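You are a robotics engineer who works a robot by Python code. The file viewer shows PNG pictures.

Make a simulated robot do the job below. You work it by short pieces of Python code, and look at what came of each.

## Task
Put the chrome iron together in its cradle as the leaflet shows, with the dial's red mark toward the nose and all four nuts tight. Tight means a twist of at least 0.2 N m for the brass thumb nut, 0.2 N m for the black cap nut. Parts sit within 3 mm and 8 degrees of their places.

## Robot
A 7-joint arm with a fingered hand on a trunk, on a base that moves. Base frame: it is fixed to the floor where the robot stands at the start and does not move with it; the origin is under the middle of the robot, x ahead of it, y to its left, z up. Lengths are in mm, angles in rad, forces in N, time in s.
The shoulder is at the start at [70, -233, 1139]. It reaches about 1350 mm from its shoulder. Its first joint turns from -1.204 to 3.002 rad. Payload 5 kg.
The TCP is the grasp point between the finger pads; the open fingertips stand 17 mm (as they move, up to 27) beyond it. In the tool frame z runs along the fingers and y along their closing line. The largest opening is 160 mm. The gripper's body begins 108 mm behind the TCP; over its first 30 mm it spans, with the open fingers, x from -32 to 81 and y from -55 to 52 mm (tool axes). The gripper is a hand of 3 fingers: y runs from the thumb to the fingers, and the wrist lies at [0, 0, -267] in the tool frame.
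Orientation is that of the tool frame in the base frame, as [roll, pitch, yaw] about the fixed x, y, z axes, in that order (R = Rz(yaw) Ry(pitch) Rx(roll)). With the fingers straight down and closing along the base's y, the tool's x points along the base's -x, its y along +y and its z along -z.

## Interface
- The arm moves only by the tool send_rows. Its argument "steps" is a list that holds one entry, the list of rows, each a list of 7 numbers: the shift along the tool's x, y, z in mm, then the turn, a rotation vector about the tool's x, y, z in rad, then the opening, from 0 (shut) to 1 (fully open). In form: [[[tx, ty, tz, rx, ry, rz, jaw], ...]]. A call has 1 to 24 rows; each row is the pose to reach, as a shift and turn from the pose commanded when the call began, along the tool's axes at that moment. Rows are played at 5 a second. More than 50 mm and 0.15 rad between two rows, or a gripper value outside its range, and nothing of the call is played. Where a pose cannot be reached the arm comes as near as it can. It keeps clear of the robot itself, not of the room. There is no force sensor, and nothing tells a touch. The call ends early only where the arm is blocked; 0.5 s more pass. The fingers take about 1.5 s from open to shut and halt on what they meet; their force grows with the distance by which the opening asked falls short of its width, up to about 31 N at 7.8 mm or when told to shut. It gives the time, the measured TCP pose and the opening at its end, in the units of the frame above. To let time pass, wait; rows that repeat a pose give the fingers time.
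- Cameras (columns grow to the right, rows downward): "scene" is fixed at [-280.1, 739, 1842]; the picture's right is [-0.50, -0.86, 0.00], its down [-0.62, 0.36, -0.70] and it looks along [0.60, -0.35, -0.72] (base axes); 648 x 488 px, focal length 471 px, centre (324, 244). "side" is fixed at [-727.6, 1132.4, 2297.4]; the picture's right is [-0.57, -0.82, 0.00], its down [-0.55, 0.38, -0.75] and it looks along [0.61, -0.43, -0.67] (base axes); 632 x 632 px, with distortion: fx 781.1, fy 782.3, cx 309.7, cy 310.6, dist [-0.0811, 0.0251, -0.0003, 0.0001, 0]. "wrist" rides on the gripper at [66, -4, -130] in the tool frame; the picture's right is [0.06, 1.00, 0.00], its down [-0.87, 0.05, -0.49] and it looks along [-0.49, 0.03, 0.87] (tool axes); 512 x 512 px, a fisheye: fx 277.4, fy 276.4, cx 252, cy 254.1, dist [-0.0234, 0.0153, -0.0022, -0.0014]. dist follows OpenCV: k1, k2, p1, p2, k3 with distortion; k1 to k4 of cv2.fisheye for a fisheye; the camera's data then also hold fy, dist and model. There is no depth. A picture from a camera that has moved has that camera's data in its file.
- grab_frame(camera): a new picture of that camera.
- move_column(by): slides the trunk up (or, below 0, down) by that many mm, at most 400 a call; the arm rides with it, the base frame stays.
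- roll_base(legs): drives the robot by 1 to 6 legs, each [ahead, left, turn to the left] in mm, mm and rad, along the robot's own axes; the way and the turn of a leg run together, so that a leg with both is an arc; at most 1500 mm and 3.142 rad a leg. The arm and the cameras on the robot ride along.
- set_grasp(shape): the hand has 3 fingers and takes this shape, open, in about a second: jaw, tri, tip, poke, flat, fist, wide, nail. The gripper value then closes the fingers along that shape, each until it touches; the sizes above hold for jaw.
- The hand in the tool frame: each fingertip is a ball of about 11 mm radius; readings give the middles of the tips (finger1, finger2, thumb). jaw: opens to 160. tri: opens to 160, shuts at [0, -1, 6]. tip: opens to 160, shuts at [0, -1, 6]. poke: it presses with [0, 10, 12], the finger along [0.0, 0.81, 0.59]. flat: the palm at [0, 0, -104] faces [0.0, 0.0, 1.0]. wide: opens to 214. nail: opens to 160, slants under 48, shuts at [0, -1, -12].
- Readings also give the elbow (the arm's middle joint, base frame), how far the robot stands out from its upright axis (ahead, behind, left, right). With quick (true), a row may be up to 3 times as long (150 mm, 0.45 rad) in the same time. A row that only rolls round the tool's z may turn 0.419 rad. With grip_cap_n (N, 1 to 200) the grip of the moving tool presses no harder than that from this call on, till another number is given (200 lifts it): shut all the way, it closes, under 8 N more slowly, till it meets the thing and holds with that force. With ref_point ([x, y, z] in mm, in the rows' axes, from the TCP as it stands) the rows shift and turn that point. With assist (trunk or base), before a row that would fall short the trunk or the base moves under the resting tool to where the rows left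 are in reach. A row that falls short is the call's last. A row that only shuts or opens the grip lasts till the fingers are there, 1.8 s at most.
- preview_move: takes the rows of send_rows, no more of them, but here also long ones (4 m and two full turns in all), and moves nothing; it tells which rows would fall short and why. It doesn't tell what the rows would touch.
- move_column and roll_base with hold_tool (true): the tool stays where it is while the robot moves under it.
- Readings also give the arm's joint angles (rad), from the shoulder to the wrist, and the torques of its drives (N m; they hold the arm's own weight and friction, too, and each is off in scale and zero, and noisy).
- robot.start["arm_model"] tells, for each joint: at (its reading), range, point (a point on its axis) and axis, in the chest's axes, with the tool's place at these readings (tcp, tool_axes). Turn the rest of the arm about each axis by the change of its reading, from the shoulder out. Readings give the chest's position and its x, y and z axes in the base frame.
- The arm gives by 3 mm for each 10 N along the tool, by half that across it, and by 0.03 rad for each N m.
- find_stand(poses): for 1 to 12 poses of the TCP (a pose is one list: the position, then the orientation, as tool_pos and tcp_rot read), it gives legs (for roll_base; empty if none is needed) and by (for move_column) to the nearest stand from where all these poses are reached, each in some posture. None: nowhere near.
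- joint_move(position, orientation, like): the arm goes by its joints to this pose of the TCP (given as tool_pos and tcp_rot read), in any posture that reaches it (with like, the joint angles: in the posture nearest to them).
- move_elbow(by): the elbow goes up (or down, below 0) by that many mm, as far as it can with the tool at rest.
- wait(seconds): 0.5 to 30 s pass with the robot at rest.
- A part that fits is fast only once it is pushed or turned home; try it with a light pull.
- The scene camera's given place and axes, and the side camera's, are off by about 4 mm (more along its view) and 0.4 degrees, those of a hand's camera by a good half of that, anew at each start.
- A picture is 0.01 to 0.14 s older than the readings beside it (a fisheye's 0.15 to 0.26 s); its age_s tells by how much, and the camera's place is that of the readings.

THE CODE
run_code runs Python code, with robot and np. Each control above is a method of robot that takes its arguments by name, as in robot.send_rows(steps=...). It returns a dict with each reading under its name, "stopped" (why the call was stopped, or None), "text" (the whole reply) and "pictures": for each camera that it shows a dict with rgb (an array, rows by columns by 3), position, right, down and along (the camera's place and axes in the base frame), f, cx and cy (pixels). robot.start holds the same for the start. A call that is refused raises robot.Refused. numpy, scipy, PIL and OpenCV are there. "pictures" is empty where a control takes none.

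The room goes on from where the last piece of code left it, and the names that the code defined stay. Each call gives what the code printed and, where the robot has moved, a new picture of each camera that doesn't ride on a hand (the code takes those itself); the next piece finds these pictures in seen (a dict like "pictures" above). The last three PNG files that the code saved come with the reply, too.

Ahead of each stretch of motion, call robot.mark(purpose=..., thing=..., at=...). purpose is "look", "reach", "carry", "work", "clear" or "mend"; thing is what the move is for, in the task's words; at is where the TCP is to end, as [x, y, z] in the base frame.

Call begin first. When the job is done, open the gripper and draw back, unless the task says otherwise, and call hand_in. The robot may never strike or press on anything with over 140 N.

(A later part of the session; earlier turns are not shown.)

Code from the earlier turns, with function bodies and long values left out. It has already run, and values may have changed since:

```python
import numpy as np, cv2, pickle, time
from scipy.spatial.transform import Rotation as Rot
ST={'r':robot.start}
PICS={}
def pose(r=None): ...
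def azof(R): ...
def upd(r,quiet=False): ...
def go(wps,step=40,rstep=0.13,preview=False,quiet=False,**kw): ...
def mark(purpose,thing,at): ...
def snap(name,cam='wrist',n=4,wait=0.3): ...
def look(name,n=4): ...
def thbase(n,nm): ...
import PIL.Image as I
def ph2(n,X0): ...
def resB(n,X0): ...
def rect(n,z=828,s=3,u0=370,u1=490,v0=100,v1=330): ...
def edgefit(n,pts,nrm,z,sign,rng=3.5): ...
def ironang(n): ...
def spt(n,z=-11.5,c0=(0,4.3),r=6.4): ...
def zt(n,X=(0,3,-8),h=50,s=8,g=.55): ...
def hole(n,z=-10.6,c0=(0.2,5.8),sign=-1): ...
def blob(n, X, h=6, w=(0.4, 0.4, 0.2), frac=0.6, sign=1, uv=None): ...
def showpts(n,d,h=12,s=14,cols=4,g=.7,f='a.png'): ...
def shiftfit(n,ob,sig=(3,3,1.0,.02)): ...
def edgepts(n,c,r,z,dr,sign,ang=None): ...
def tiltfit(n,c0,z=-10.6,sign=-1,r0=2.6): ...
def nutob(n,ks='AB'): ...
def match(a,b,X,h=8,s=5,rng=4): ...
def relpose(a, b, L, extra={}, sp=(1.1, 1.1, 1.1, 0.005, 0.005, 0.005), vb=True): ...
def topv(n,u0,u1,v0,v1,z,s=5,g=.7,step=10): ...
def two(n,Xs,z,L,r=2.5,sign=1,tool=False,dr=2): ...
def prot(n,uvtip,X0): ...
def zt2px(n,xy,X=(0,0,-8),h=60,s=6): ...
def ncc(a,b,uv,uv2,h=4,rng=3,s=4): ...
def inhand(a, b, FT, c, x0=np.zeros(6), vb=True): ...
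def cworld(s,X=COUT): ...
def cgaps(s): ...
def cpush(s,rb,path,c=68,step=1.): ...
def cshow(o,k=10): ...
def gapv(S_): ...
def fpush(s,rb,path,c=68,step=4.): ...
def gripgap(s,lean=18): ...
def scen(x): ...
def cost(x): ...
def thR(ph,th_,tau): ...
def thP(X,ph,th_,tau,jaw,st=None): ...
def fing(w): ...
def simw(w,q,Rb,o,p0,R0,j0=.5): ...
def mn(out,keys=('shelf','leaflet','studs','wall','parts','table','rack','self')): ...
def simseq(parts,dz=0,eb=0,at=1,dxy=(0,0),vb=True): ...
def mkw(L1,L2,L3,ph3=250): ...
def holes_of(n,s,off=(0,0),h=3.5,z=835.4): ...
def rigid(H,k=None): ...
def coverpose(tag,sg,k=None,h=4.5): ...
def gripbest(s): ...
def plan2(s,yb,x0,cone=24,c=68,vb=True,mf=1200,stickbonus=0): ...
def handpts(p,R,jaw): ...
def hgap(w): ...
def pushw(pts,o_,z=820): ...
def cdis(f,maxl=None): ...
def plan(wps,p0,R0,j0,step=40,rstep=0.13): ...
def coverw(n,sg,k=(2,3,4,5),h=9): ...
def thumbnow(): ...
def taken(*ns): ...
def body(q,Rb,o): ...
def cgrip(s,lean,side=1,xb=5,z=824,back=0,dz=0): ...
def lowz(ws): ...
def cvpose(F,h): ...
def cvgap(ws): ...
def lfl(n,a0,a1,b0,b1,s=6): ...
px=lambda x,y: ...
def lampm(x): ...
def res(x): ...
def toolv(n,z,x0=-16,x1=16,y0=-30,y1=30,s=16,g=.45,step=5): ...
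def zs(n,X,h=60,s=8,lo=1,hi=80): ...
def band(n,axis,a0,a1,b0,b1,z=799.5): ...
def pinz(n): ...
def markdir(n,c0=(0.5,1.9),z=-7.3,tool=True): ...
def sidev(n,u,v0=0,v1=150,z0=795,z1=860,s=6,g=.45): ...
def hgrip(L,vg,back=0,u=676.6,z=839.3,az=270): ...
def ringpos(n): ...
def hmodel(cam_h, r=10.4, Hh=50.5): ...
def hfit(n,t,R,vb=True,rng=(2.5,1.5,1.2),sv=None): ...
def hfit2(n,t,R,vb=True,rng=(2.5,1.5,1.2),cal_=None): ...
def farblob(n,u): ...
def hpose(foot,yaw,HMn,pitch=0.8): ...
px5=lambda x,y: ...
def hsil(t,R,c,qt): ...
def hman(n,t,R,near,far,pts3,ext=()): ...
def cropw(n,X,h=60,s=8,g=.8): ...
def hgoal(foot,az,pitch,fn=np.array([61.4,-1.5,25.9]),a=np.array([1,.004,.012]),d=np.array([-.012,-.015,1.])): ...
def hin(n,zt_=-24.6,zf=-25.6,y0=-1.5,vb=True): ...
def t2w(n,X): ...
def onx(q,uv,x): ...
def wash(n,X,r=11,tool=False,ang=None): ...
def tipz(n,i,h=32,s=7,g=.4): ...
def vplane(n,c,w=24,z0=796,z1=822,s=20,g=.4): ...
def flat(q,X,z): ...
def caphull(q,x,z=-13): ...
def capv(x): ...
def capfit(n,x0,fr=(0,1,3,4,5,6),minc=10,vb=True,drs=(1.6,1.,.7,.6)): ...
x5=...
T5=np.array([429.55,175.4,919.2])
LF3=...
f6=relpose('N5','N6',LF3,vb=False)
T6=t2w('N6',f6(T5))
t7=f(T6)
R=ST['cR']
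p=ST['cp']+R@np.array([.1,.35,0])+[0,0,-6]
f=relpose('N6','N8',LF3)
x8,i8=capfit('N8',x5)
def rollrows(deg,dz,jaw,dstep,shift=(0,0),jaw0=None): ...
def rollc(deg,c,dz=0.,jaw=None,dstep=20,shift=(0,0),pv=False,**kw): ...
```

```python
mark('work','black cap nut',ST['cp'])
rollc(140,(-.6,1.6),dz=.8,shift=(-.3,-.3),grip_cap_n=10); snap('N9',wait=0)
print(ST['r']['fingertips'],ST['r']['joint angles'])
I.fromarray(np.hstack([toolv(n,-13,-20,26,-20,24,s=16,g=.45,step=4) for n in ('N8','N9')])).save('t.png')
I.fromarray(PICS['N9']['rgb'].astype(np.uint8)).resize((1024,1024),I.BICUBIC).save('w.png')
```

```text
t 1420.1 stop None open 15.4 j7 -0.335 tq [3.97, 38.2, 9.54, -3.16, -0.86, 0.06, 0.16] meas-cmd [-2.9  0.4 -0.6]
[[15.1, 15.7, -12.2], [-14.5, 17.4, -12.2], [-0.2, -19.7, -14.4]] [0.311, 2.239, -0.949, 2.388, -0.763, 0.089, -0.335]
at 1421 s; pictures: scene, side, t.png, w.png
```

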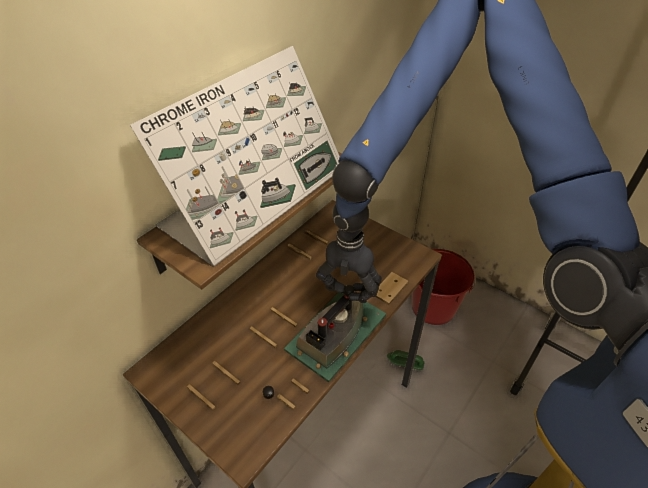

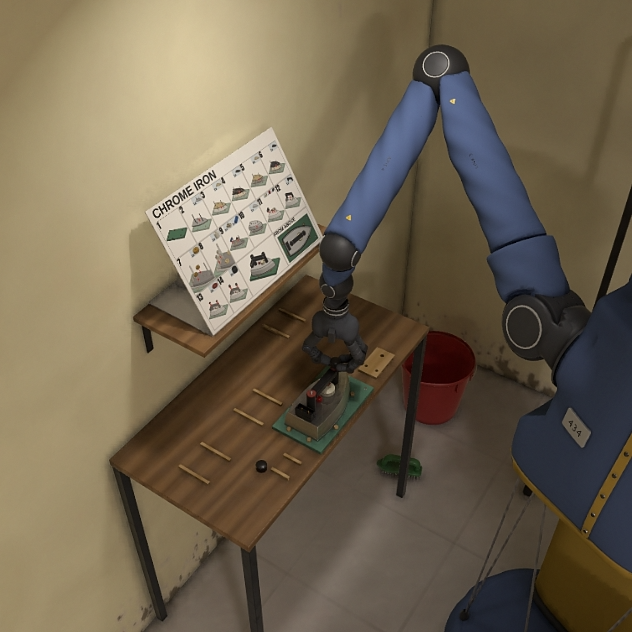

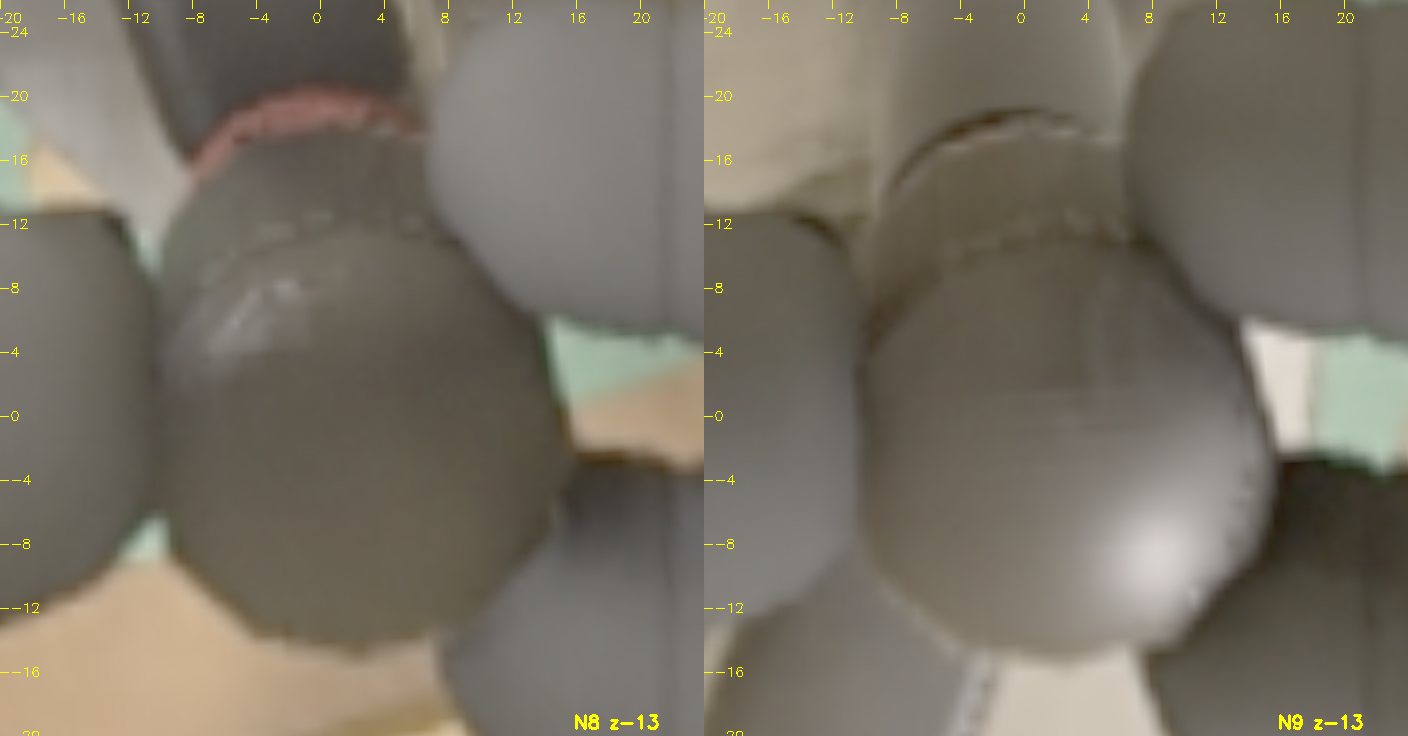

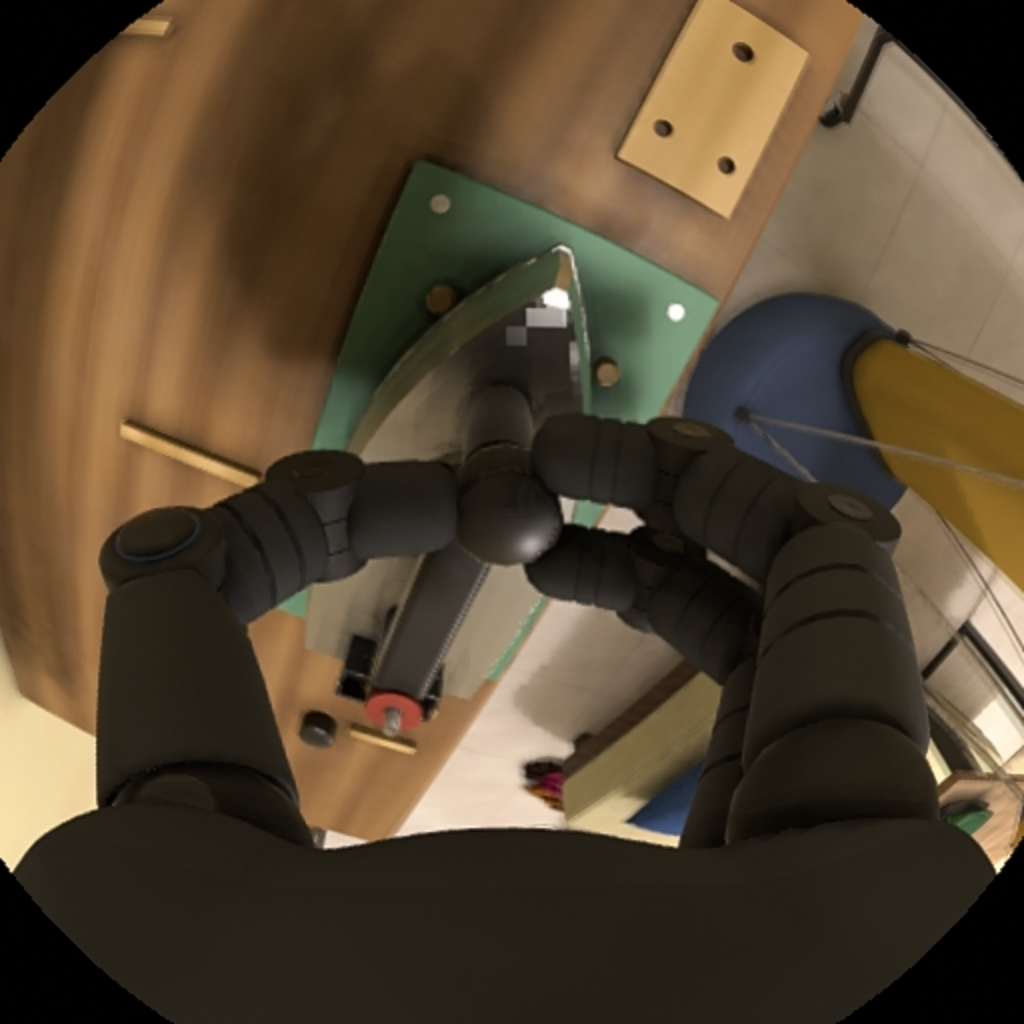

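```python
rollc(178,(-.6,1.5),dz=1.0); snap('N10',wait=0)
print(ST['r']['fingertips'],ST['r']['joint angles'])
I.fromarray(np.hstack([toolv(n,-13,-20,26,-20,24,s=16,g=.45,step=4) for n in ('N9','N10')])).save('t.png')
I.fromarray(PICS['N10']['rgb'].astype(np.uint8)).resize((1024,1024),I.BICUBIC).save('w.png')
f=relpose('N6','N10',LF3); print(f(T6))
```

```text
t 1425.9 stop None open 14.8 j7 2.77 tq [3.22, 36.71, 11.99, -3.72, 0.03, -0.09, 0.05] meas-cmd [-2.4 -0.4  0.8]
[[15.1, 15.7, -12.2], [-14.5, 17.4, -12.2], [-0.2, -19.7, -14.4]] [0.421, 2.196, -0.977, 2.393, -0.859, 0.079, 2.77]
dp [-1.44 -0.08 -1.78] [-0.03 -0.27  1.03] res [[0.7, -0.3], [-0.3, 0.7], [-0.2, -0.2], [-0.0, 0.0]] [0.95, 0.62, 0.99, 0.99]
[-0.55  2.78 -6.47]
at 1426 s; pictures: scene, side, t.png, w.png
```

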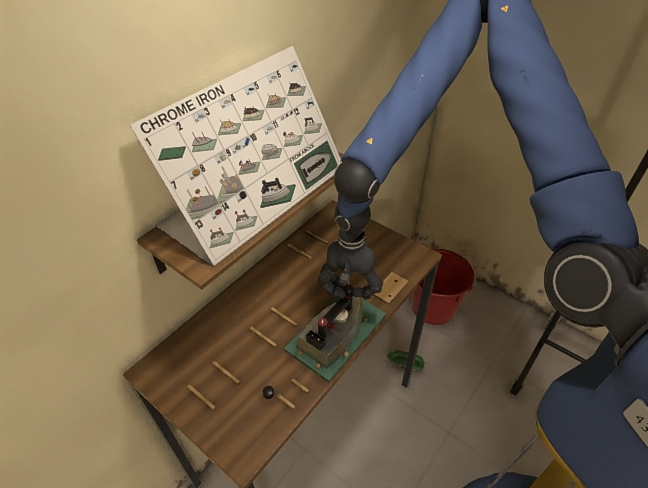

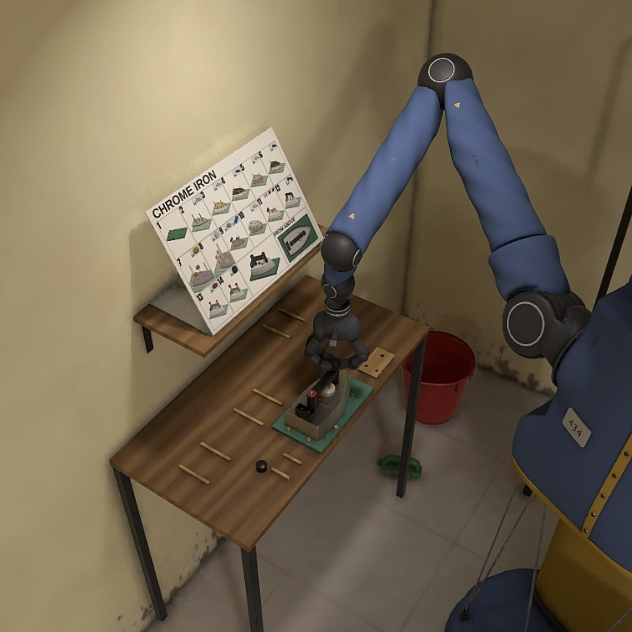

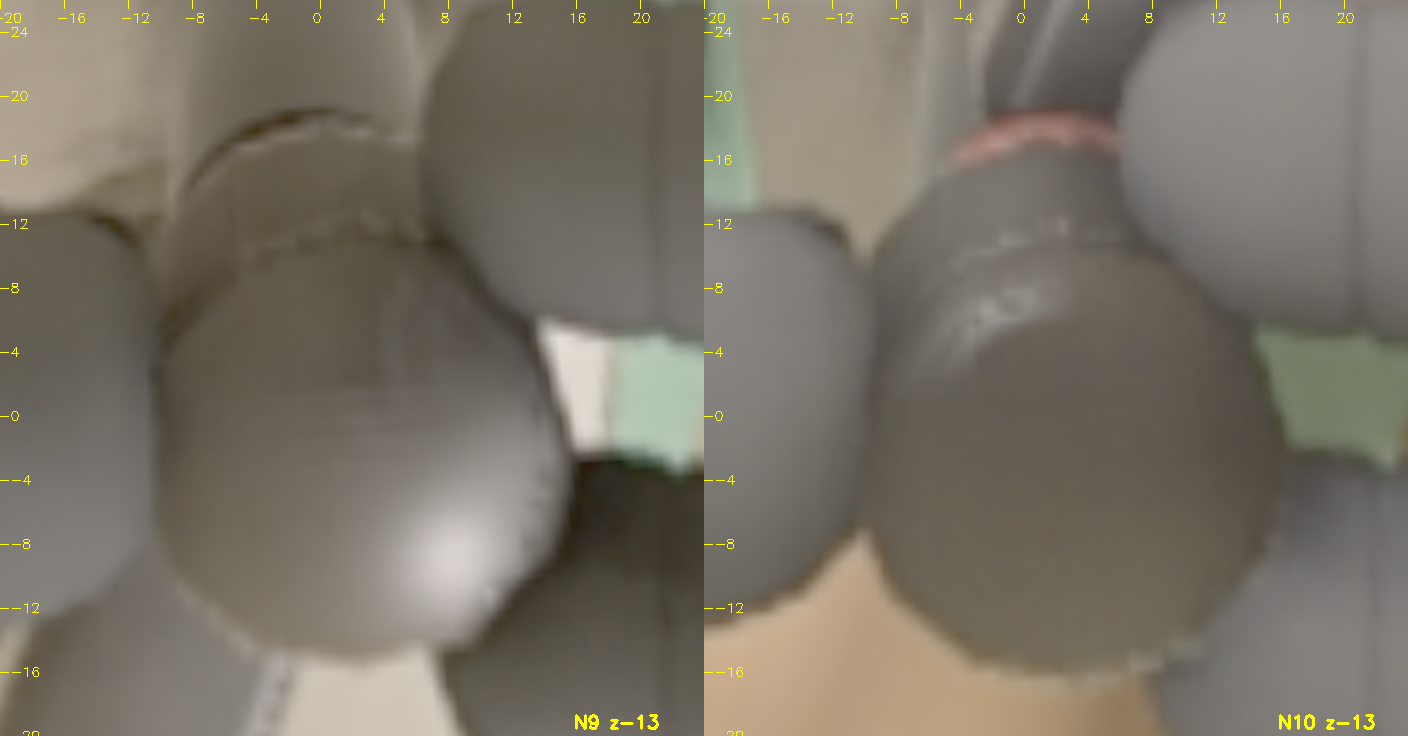

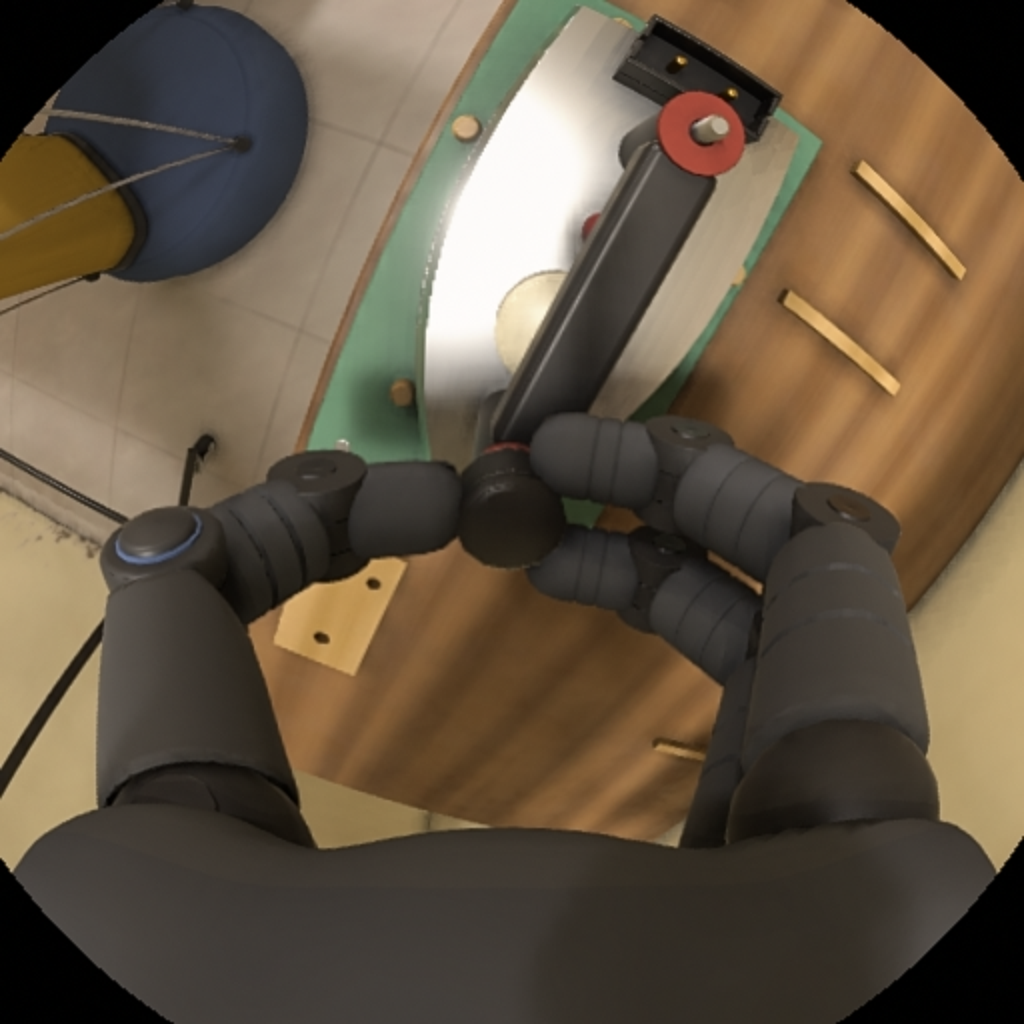

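```python
go([(ST['cp'],ST['cR'],.17)],quiet=True); snap('N11',wait=0); print(ST['r']['opening'],ST['r']['fingertips'])
I.fromarray(np.hstack([toolv(n,-13,-20,26,-20,24,s=16,g=.45,step=4) for n in ('N10','N11')])).save('t.png')
x11,i11=capfit('N11',[-.6,2.8,-17,0,0,0,13.5,14.3],fr=(0,1,5,6))
I.fromarray(i11).save('t2.png')
```

```text
26.1 [[14.7, 24.3, -12.2], [-14.9, 24.5, -11.8], [0.1, -26.4, -13.3]]
N11 top [  0.61   1.68 -17.  ] bot [ 0.61  1.68 -2.7 ] tilt [0. 0.] ph 24.5 R,H [13.05 14.3 ] n 130 rms 0.17
at 1427 s; pictures: scene, side, t.png, t2.png
```

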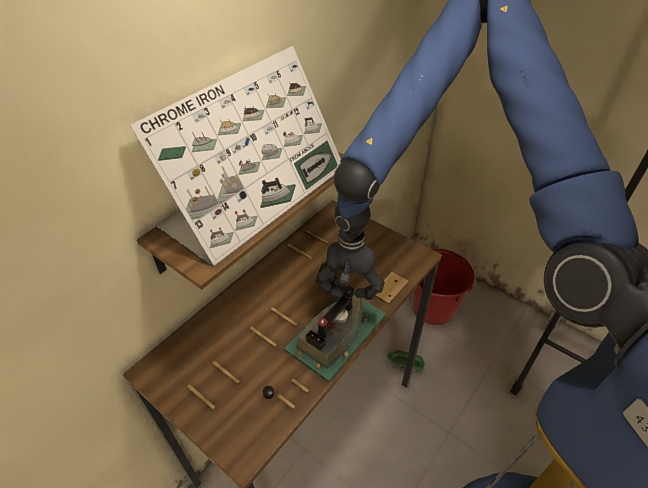

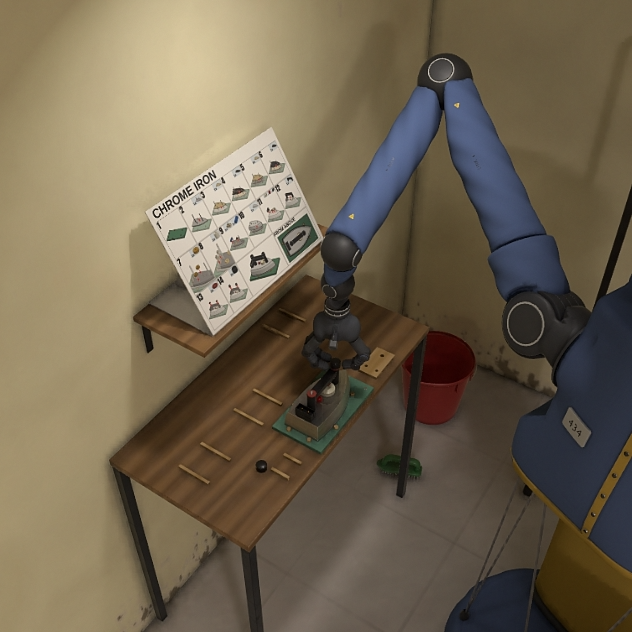

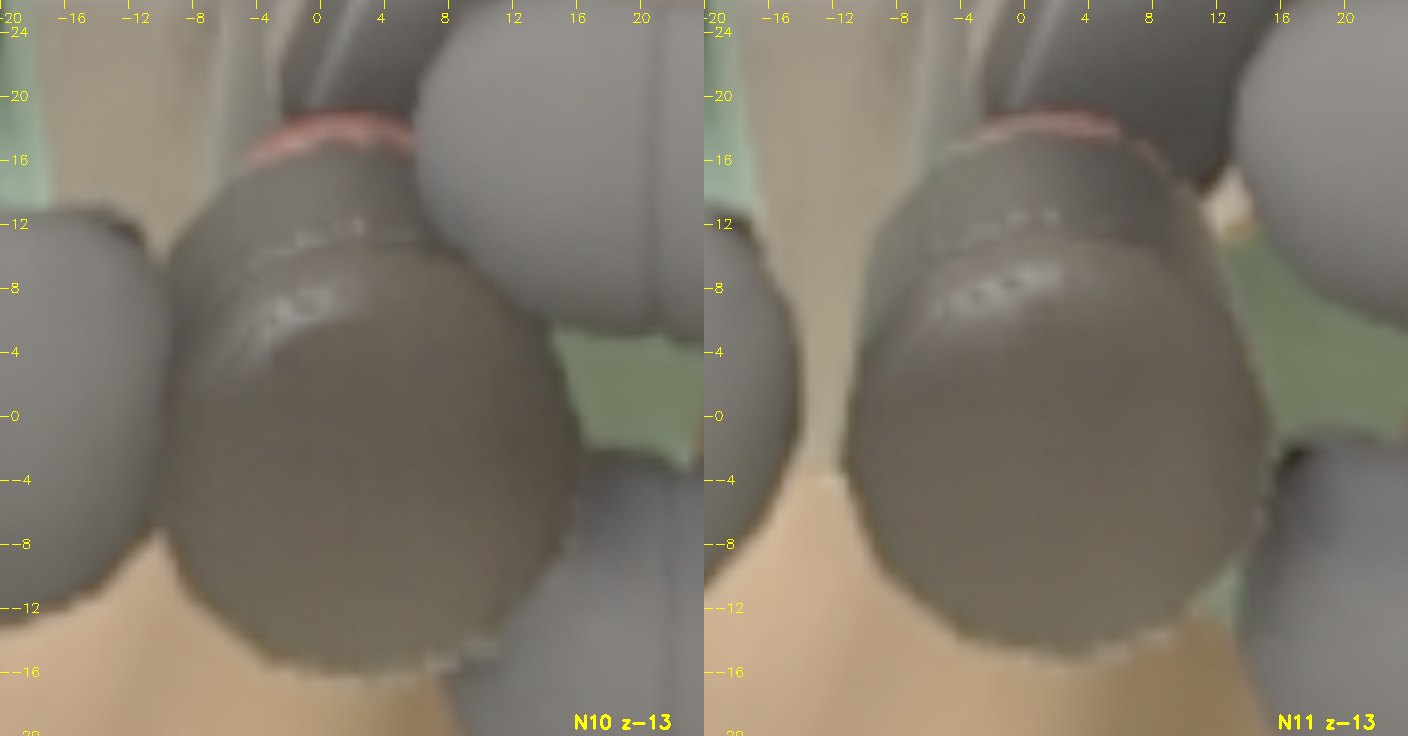

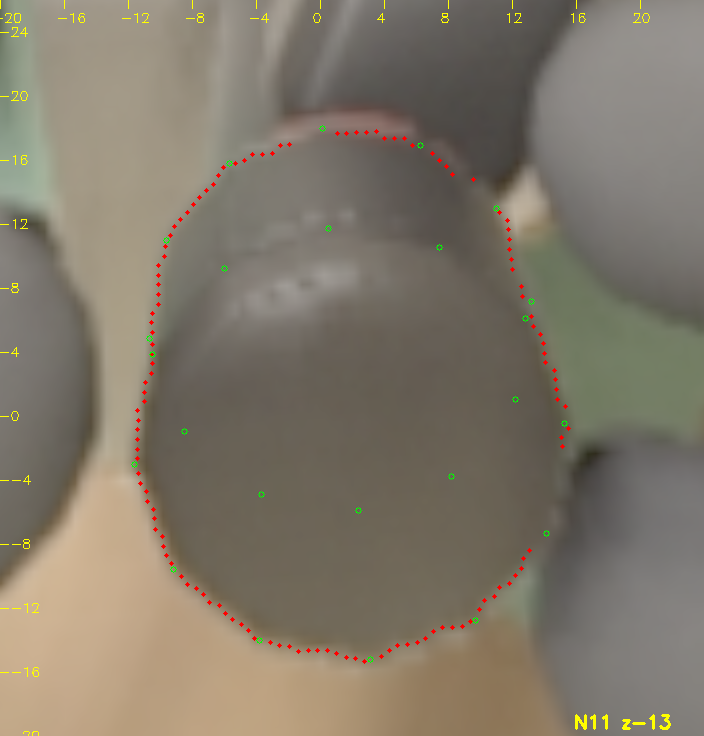

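```python
rollc(-316,(0,1.8),jaw=.17,dstep=23,shift=(0,-.3)); snap('N12',wait=0)
x12,i12=capfit('N12',[0,1.8,-16,0,0,0,13.3,14.3],fr=(0,1,5,6))
f=relpose('N6','N12',LF3); print(f(T6))
I.fromarray(np.hstack([toolv('N8',-13,-20,26,-20,24,s=16,g=.45,step=4),i12])).save('t.png')
```

```text
t 1430.9 stop None open 26.2 j7 -2.737 tq [5.12, 37.88, 8.35, -3.37, -0.02, -0.04, 0.34] meas-cmd [-2.2  0.5  0.3]
N12 top [ -0.17   3.51 -16.  ] bot [-0.17  3.51 -1.7 ] tilt [0. 0.] ph 10.9 R,H [13.33 14.3 ] n 118 rms 0.17
dp [-1.52  0.81 -0.34] [-0.06 -0.02 -0.53] res [[-5.8, -2.7], [-3.4, -3.9], [0.2, 0.6], [0.2, 0.6], [-1.7, -2.2], [0.3, 0.2], [0.3, 0.4], [1.8, -0.5], [-0.3, 0.9], [-0.6, -0.1], [1.0, -0.1], [-0.4, -0.1], [0.3, 0.4]] [0.91, 0.98, 0.99, 0.99, 1.0, 0.99, 0.97, 0.97, 0.61, 0.73, 0.96, 0.99, 0.99]
[-1.24  3.71 -5.52]
at 1431 s; pictures: scene, side, t.png
```

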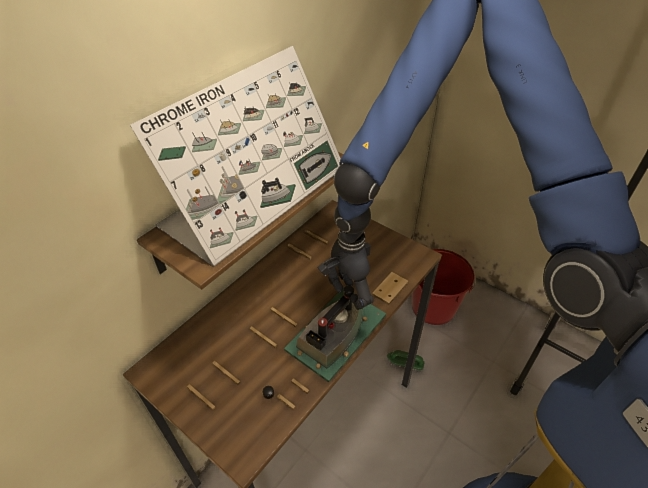

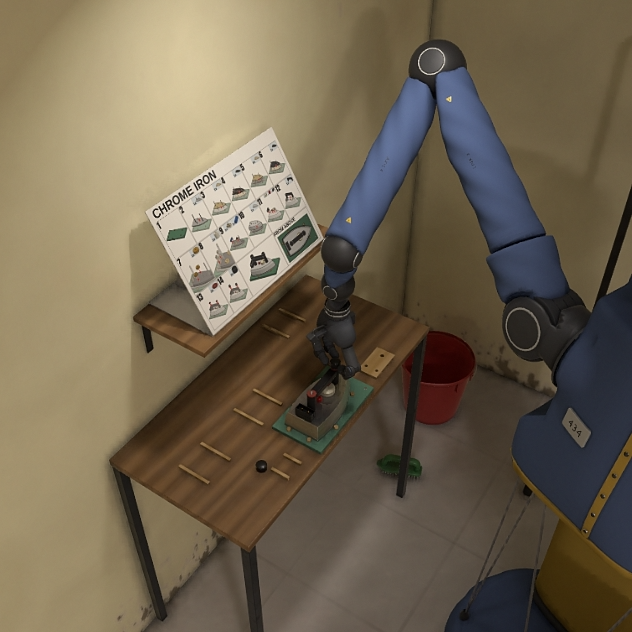

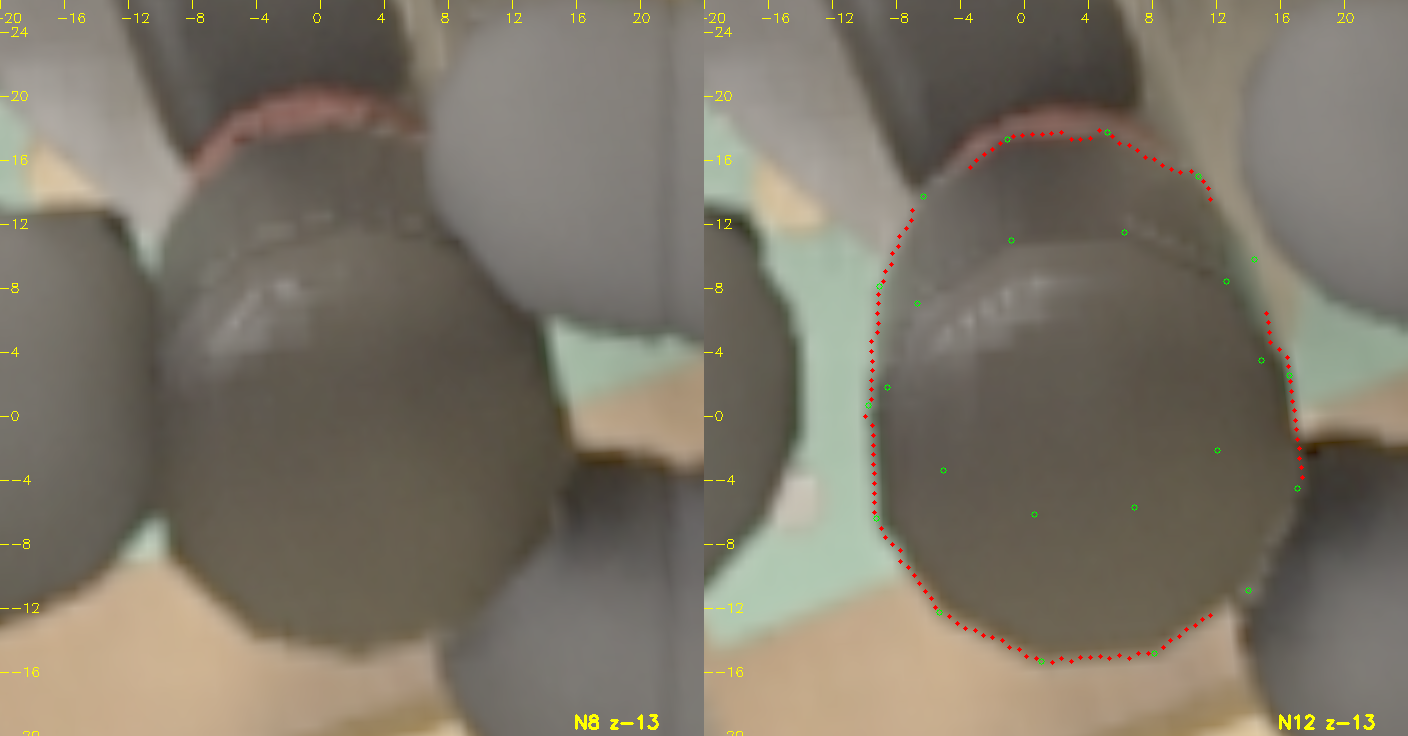

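```python
R=ST['cR']; p=ST['cp']+R@np.array([-.5,.9,0.5])
go([(p,R,0.),(p,R,0.)],quiet=True,grip_cap_n=12); snap('N13',wait=0); print(ST['r']['opening'],ST['r']['fingertips'],ST['r']['joint torques'])
rollc(316,(-.4,2.2),dz=1.0,jaw=0.,dstep=21); snap('N14',wait=0); print(ST['r']['fingertips'])
I.fromarray(np.hstack([toolv(n,-13,-20,26,-20,24,s=16,g=.45,step=4) for n in ('N13','N14')])).save('t.png')
f=relpose('N10','N14',LF3); f10=relpose('N6','N10',LF3,vb=False); T10=t2w('N10',f10(T6)); print(f(T10))
```

```text
16.3 [[15.1, 15.3, -11.3], [-14.8, 18.0, -12.0], [0.2, -23.9, -13.8]] [6.13, 37.31, 9.51, -2.39, 0.16, 0.39, 0.22]
t 1435.6 stop None open 12.4 j7 2.768 tq [2.89, 37.91, 10.49, -2.27, -0.93, 0.08, 0.11] meas-cmd [-2.3  1.8 -0.1]
[[15.9, 15.0, -12.2], [-15.5, 16.0, -12.3], [-0.2, -20.1, -12.8]]
dp [ 0.63 -0.96  0.56] [-0.08 -0.13 -0.76] res [[-0.2, 0.4], [0.1, 0.2], [0.4, -0.2], [0.2, 1.2], [0.2, 0.3], [-0.7, 0.0], [1.6, -1.5], [-0.7, 0.0], [0.0, -0.0], [-0.5, -0.1], [-0.4, 0.1], [2.5, -1.0]] [0.96, 0.94, 0.99, 0.85, 0.94, 0.96, 0.99, 0.96, 0.96, 0.99, 0.98, 0.95]
[-0.29  2.07 -8.3 ]
at 1436 s; pictures: scene, side, t.png
```

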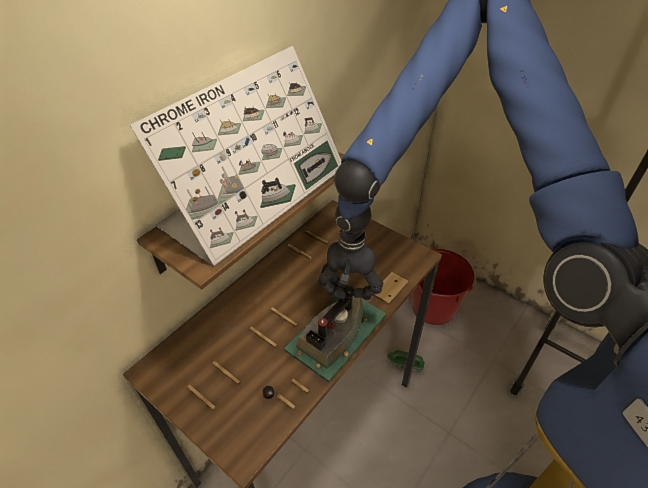

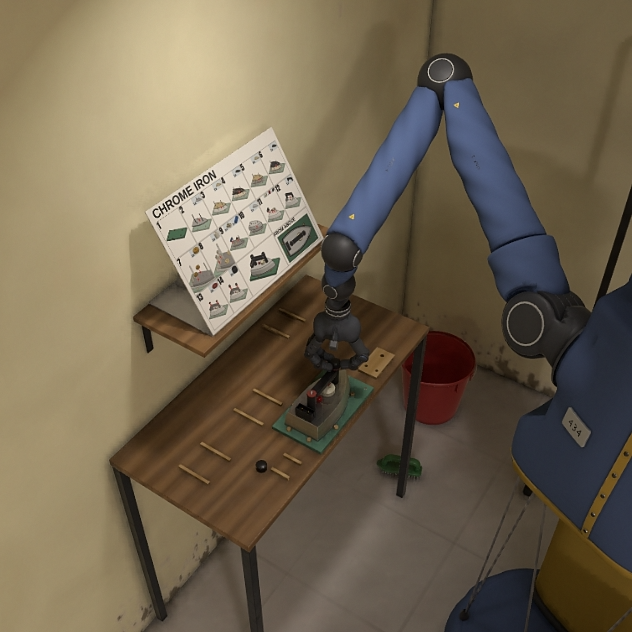

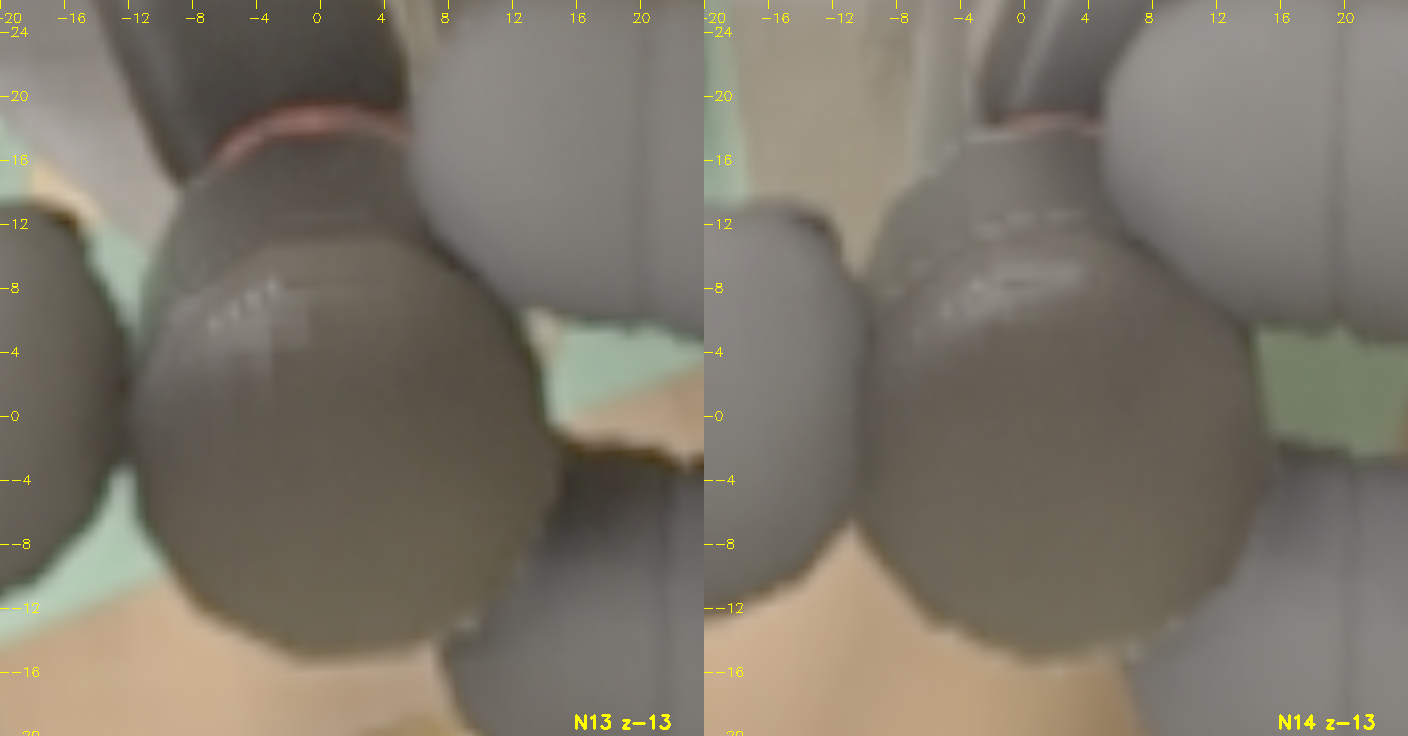

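```python
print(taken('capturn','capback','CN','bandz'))
CN={'k':15}
def nx(): CN['k']+=1; return 'N%d'%(CN['k']-1)
def capback(deg=316,op=.17,c=(-.4,2.2),zt0=-15):
    go([(ST['cp'],ST['cR'],op)],quiet=True); rollc(-deg,c,jaw=op,dstep=23); n=nx(); snap(n,wait=0)
    x,im=capfit(n,[-.3,2.5,zt0,0,0,0,13.3,14.3],fr=(0,1,5,6),drs=(2.2,1.2,.7,.6)); print('   world phase',round((azof(PICS[n]['tR'])-x[5])%30,1)); return n,x,im
def capturn(deg=316,dz=1.,cap=12,c=(-.4,2.2),corr=(0,0,0),dstep=21):
    R=ST['cR']; p=ST['cp']+R@np.array(corr,float)
    go([(p,R,0.),(p,R,0.)],quiet=True,grip_cap_n=cap)
    rollc(deg,c,dz=dz,jaw=0.,dstep=dstep); n=nx(); snap(n,wait=0); print(ST['r']['fingertips']); return n
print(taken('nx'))
n,x,im=capback()
f=relpose('N12',n,LF3); f12=relpose('N6','N12',LF3,vb=False); T12c=t2w('N12',f12(T6)); print(f(T12c))
I.fromarray(np.hstack([i12,im])).save('t.png')
```

```text
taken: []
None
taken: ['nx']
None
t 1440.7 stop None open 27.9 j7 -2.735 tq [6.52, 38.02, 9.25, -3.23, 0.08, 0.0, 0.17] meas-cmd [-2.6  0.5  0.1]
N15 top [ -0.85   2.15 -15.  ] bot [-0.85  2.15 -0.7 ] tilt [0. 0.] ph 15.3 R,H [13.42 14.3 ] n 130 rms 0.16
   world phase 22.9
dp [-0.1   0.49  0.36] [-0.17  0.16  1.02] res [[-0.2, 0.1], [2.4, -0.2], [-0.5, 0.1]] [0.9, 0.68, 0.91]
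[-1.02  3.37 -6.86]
at 1441 s; pictures: scene, side, t.png
```

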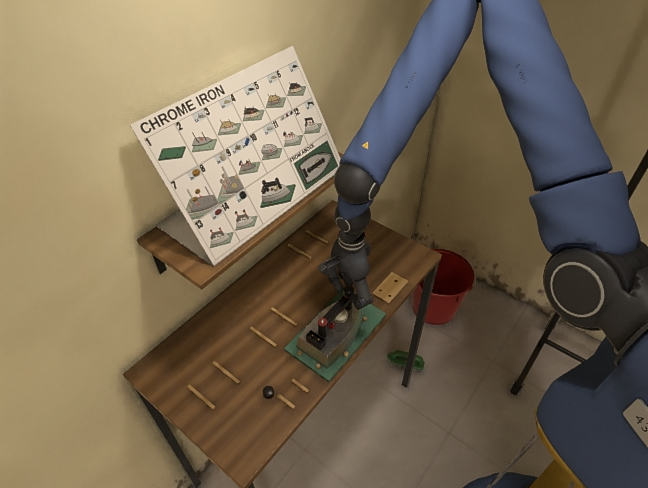

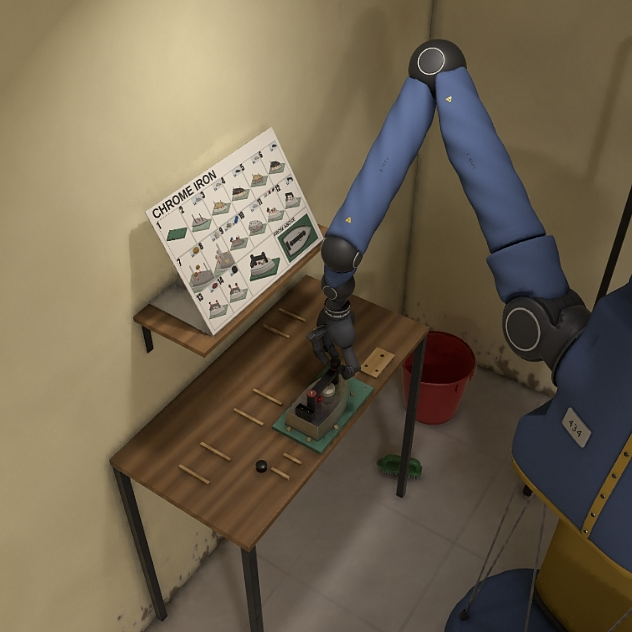

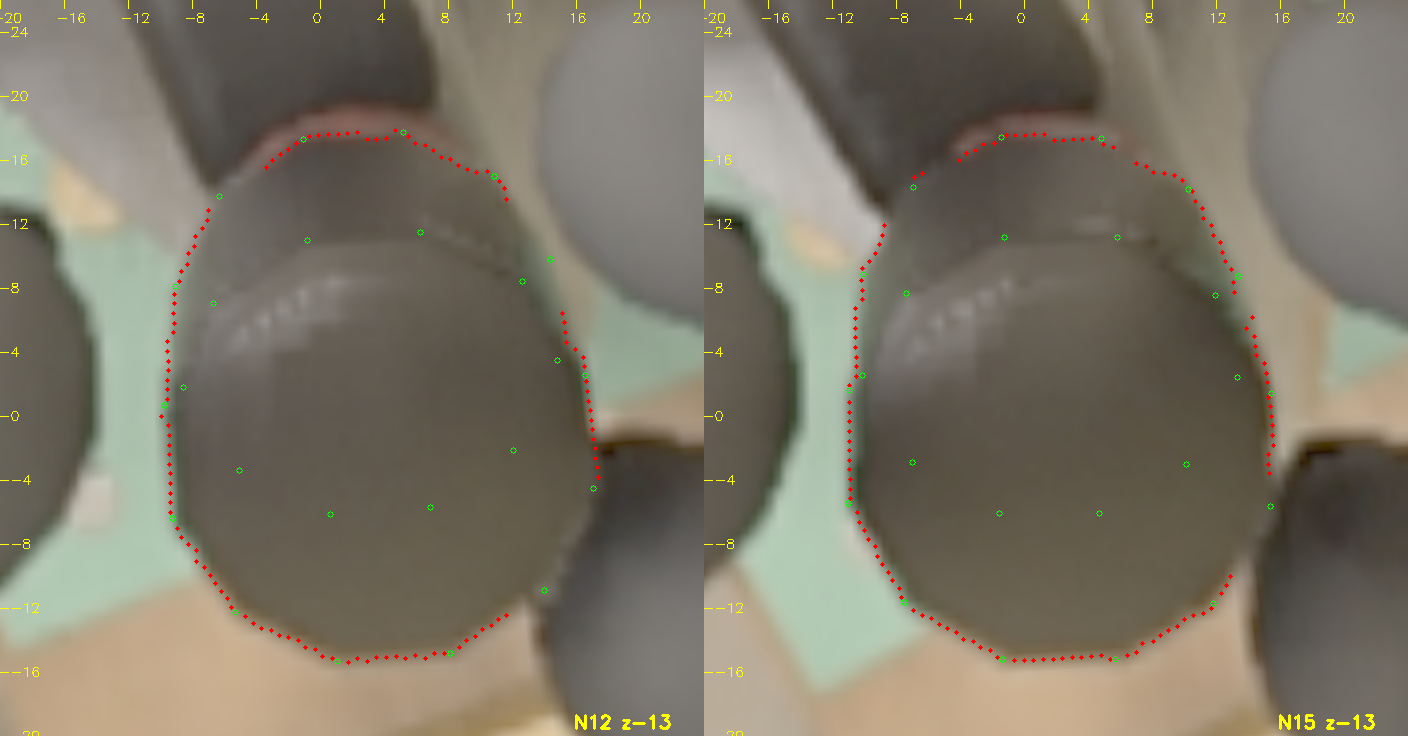

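```python
snap('N15',wait=0.3); n='N15'
x,im=capfit(n,[-.3,2.5,-15,0,0,0,13.3,14.3],fr=(0,1,5,6),drs=(2.2,1.2,.7,.6)); print('   world phase',round((azof(PICS[n]['tR'])-x[5])%30,1),round((azof(PICS['N12']['tR'])-x12[5])%30,1))
f=relpose('N12',n,LF3); print(f(T12c))
I.fromarray(np.hstack([i12,im])).save('t.png')
I.fromarray(np.hstack([PICS[k]['rgb'].astype(np.uint8) for k in ('N12','N15')])).resize((1536,768),I.BICUBIC).save('w.png')
```

```text
N15 top [ -0.87   2.15 -15.  ] bot [-0.87  2.15 -0.7 ] tilt [0. 0.] ph 15.4 R,H [13.41 14.3 ] n 130 rms 0.16
   world phase 22.8 27.6
dp [0.14 0.48 0.3 ] [-0.2   0.19  0.78] res [[-0.1, 0.2], [2.2, -0.4], [-0.6, 0.2]] [0.92, 0.68, 0.9]
[-1.09  3.14 -6.92]
at 1441 s; pictures: t.png, w.png
```

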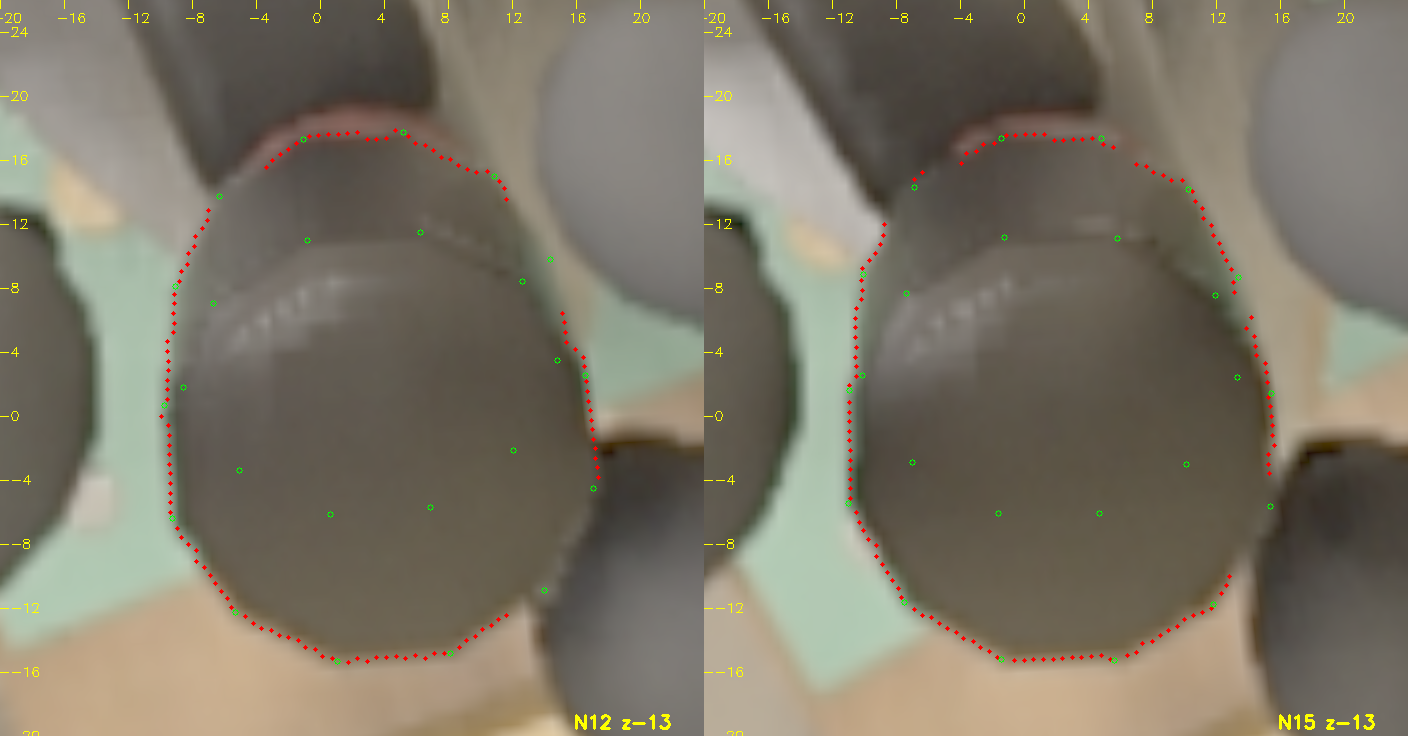

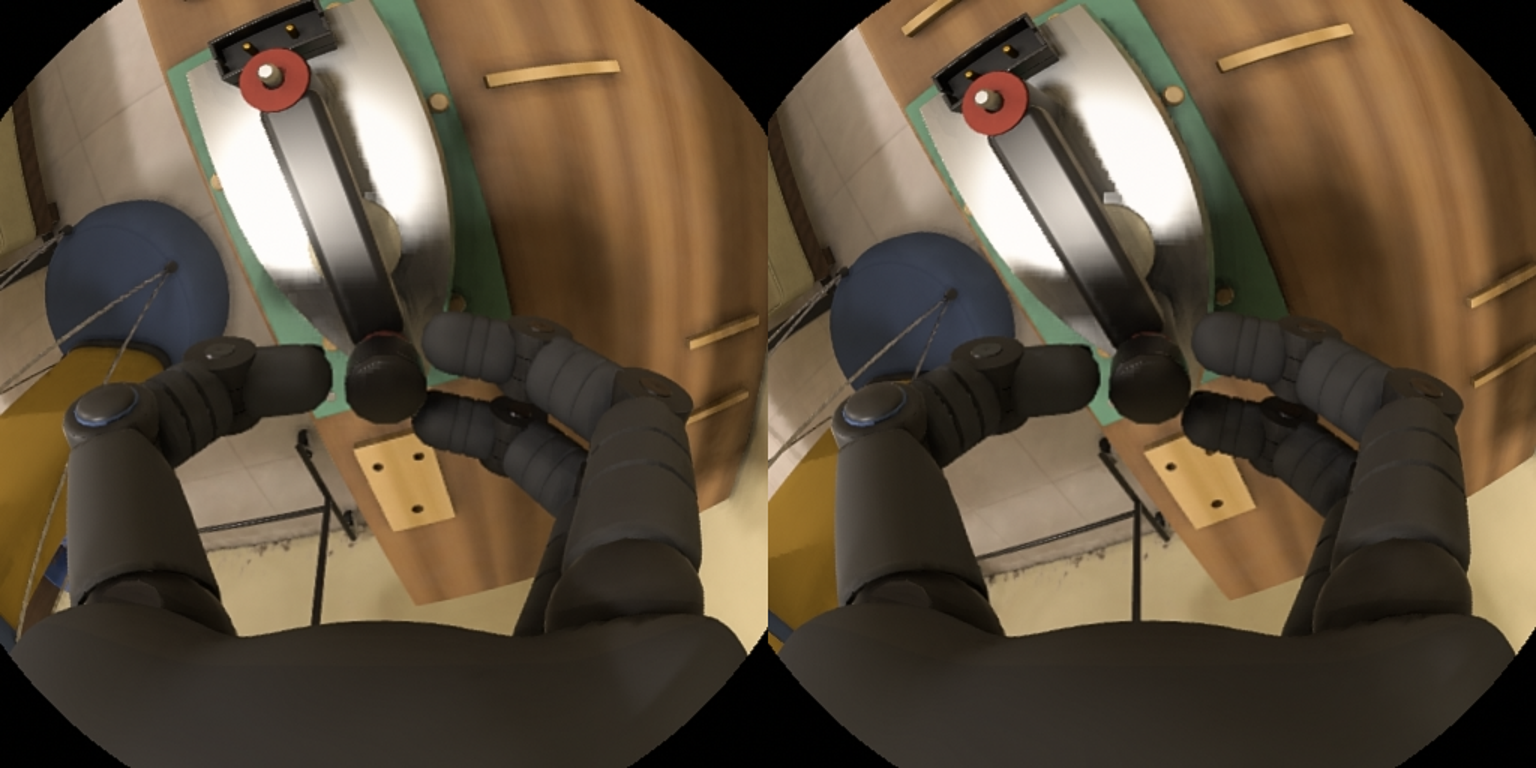

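```python
a=capturn(dz=1.0,corr=(-.3,0,0))
def capback(deg=316,op=.17,c=(-.4,2.2),zt0=-15):
    go([(ST['cp'],ST['cR'],op)],quiet=True); rollc(-deg,c,jaw=op,dstep=23); n=nx(); look(n)
    x,im=capfit(n,[-.3,2.5,zt0,0,0,0,13.3,14.3],fr=(0,1,5,6),drs=(2.2,1.2,.7,.6)); print('   world phase',round((azof(PICS[n]['tR'])-x[5])%30,1)); return n,x,im
n,x,im=capback()
f=relpose('N12',n,LF3); print(f(T12c))
I.fromarray(np.hstack([toolv(a,-13,-20,26,-20,24,s=16,g=.45,step=4),im])).save('t.png')
```

```text
t 1446.0 stop None open 12.6 j7 2.773 tq [2.28, 38.76, 9.44, -3.23, -1.27, 0.14, 0.11] meas-cmd [-1.2  0.9 -1.1]
[[15.3, 15.3, -12.0], [-15.3, 16.0, -12.3], [0.6, -20.7, -14.0]]
t 1451.0 stop None open 27.6 j7 -2.74 tq [5.75, 37.44, 8.85, -3.23, -0.19, 0.07, 0.25] meas-cmd [-2.3  1.9 -0.5]
N17 top [ -1.19   2.11 -15.  ] bot [-1.19  2.11 -0.7 ] tilt [0. 0.] ph 7.2 R,H [13.52 14.3 ] n 129 rms 0.19
   world phase 1.2
dp [ 0.8  -0.73  1.19] [0.07 0.09 0.53] res [[1.1, 0.3], [-0.1, 0.7], [0.1, -0.1], [-0.0, -0.2], [-0.3, -0.9], [-0.1, 0.3], [0.3, -0.2], [0.7, -0.5], [0.2, 0.4], [-1.3, 0.3], [-0.6, -0.0], [0.7, -0.1], [0.6, 0.0], [-0.5, -0.1], [-0.5, 0.0]] [0.99, 1.0, 0.99, 0.99, 1.0, 0.99, 0.99, 0.99, 0.97, 0.96, 0.97, 0.99, 0.99, 0.99, 0.99]
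[-1.32  2.47 -7.64]
at 1452 s; pictures: scene, side, t.png
```

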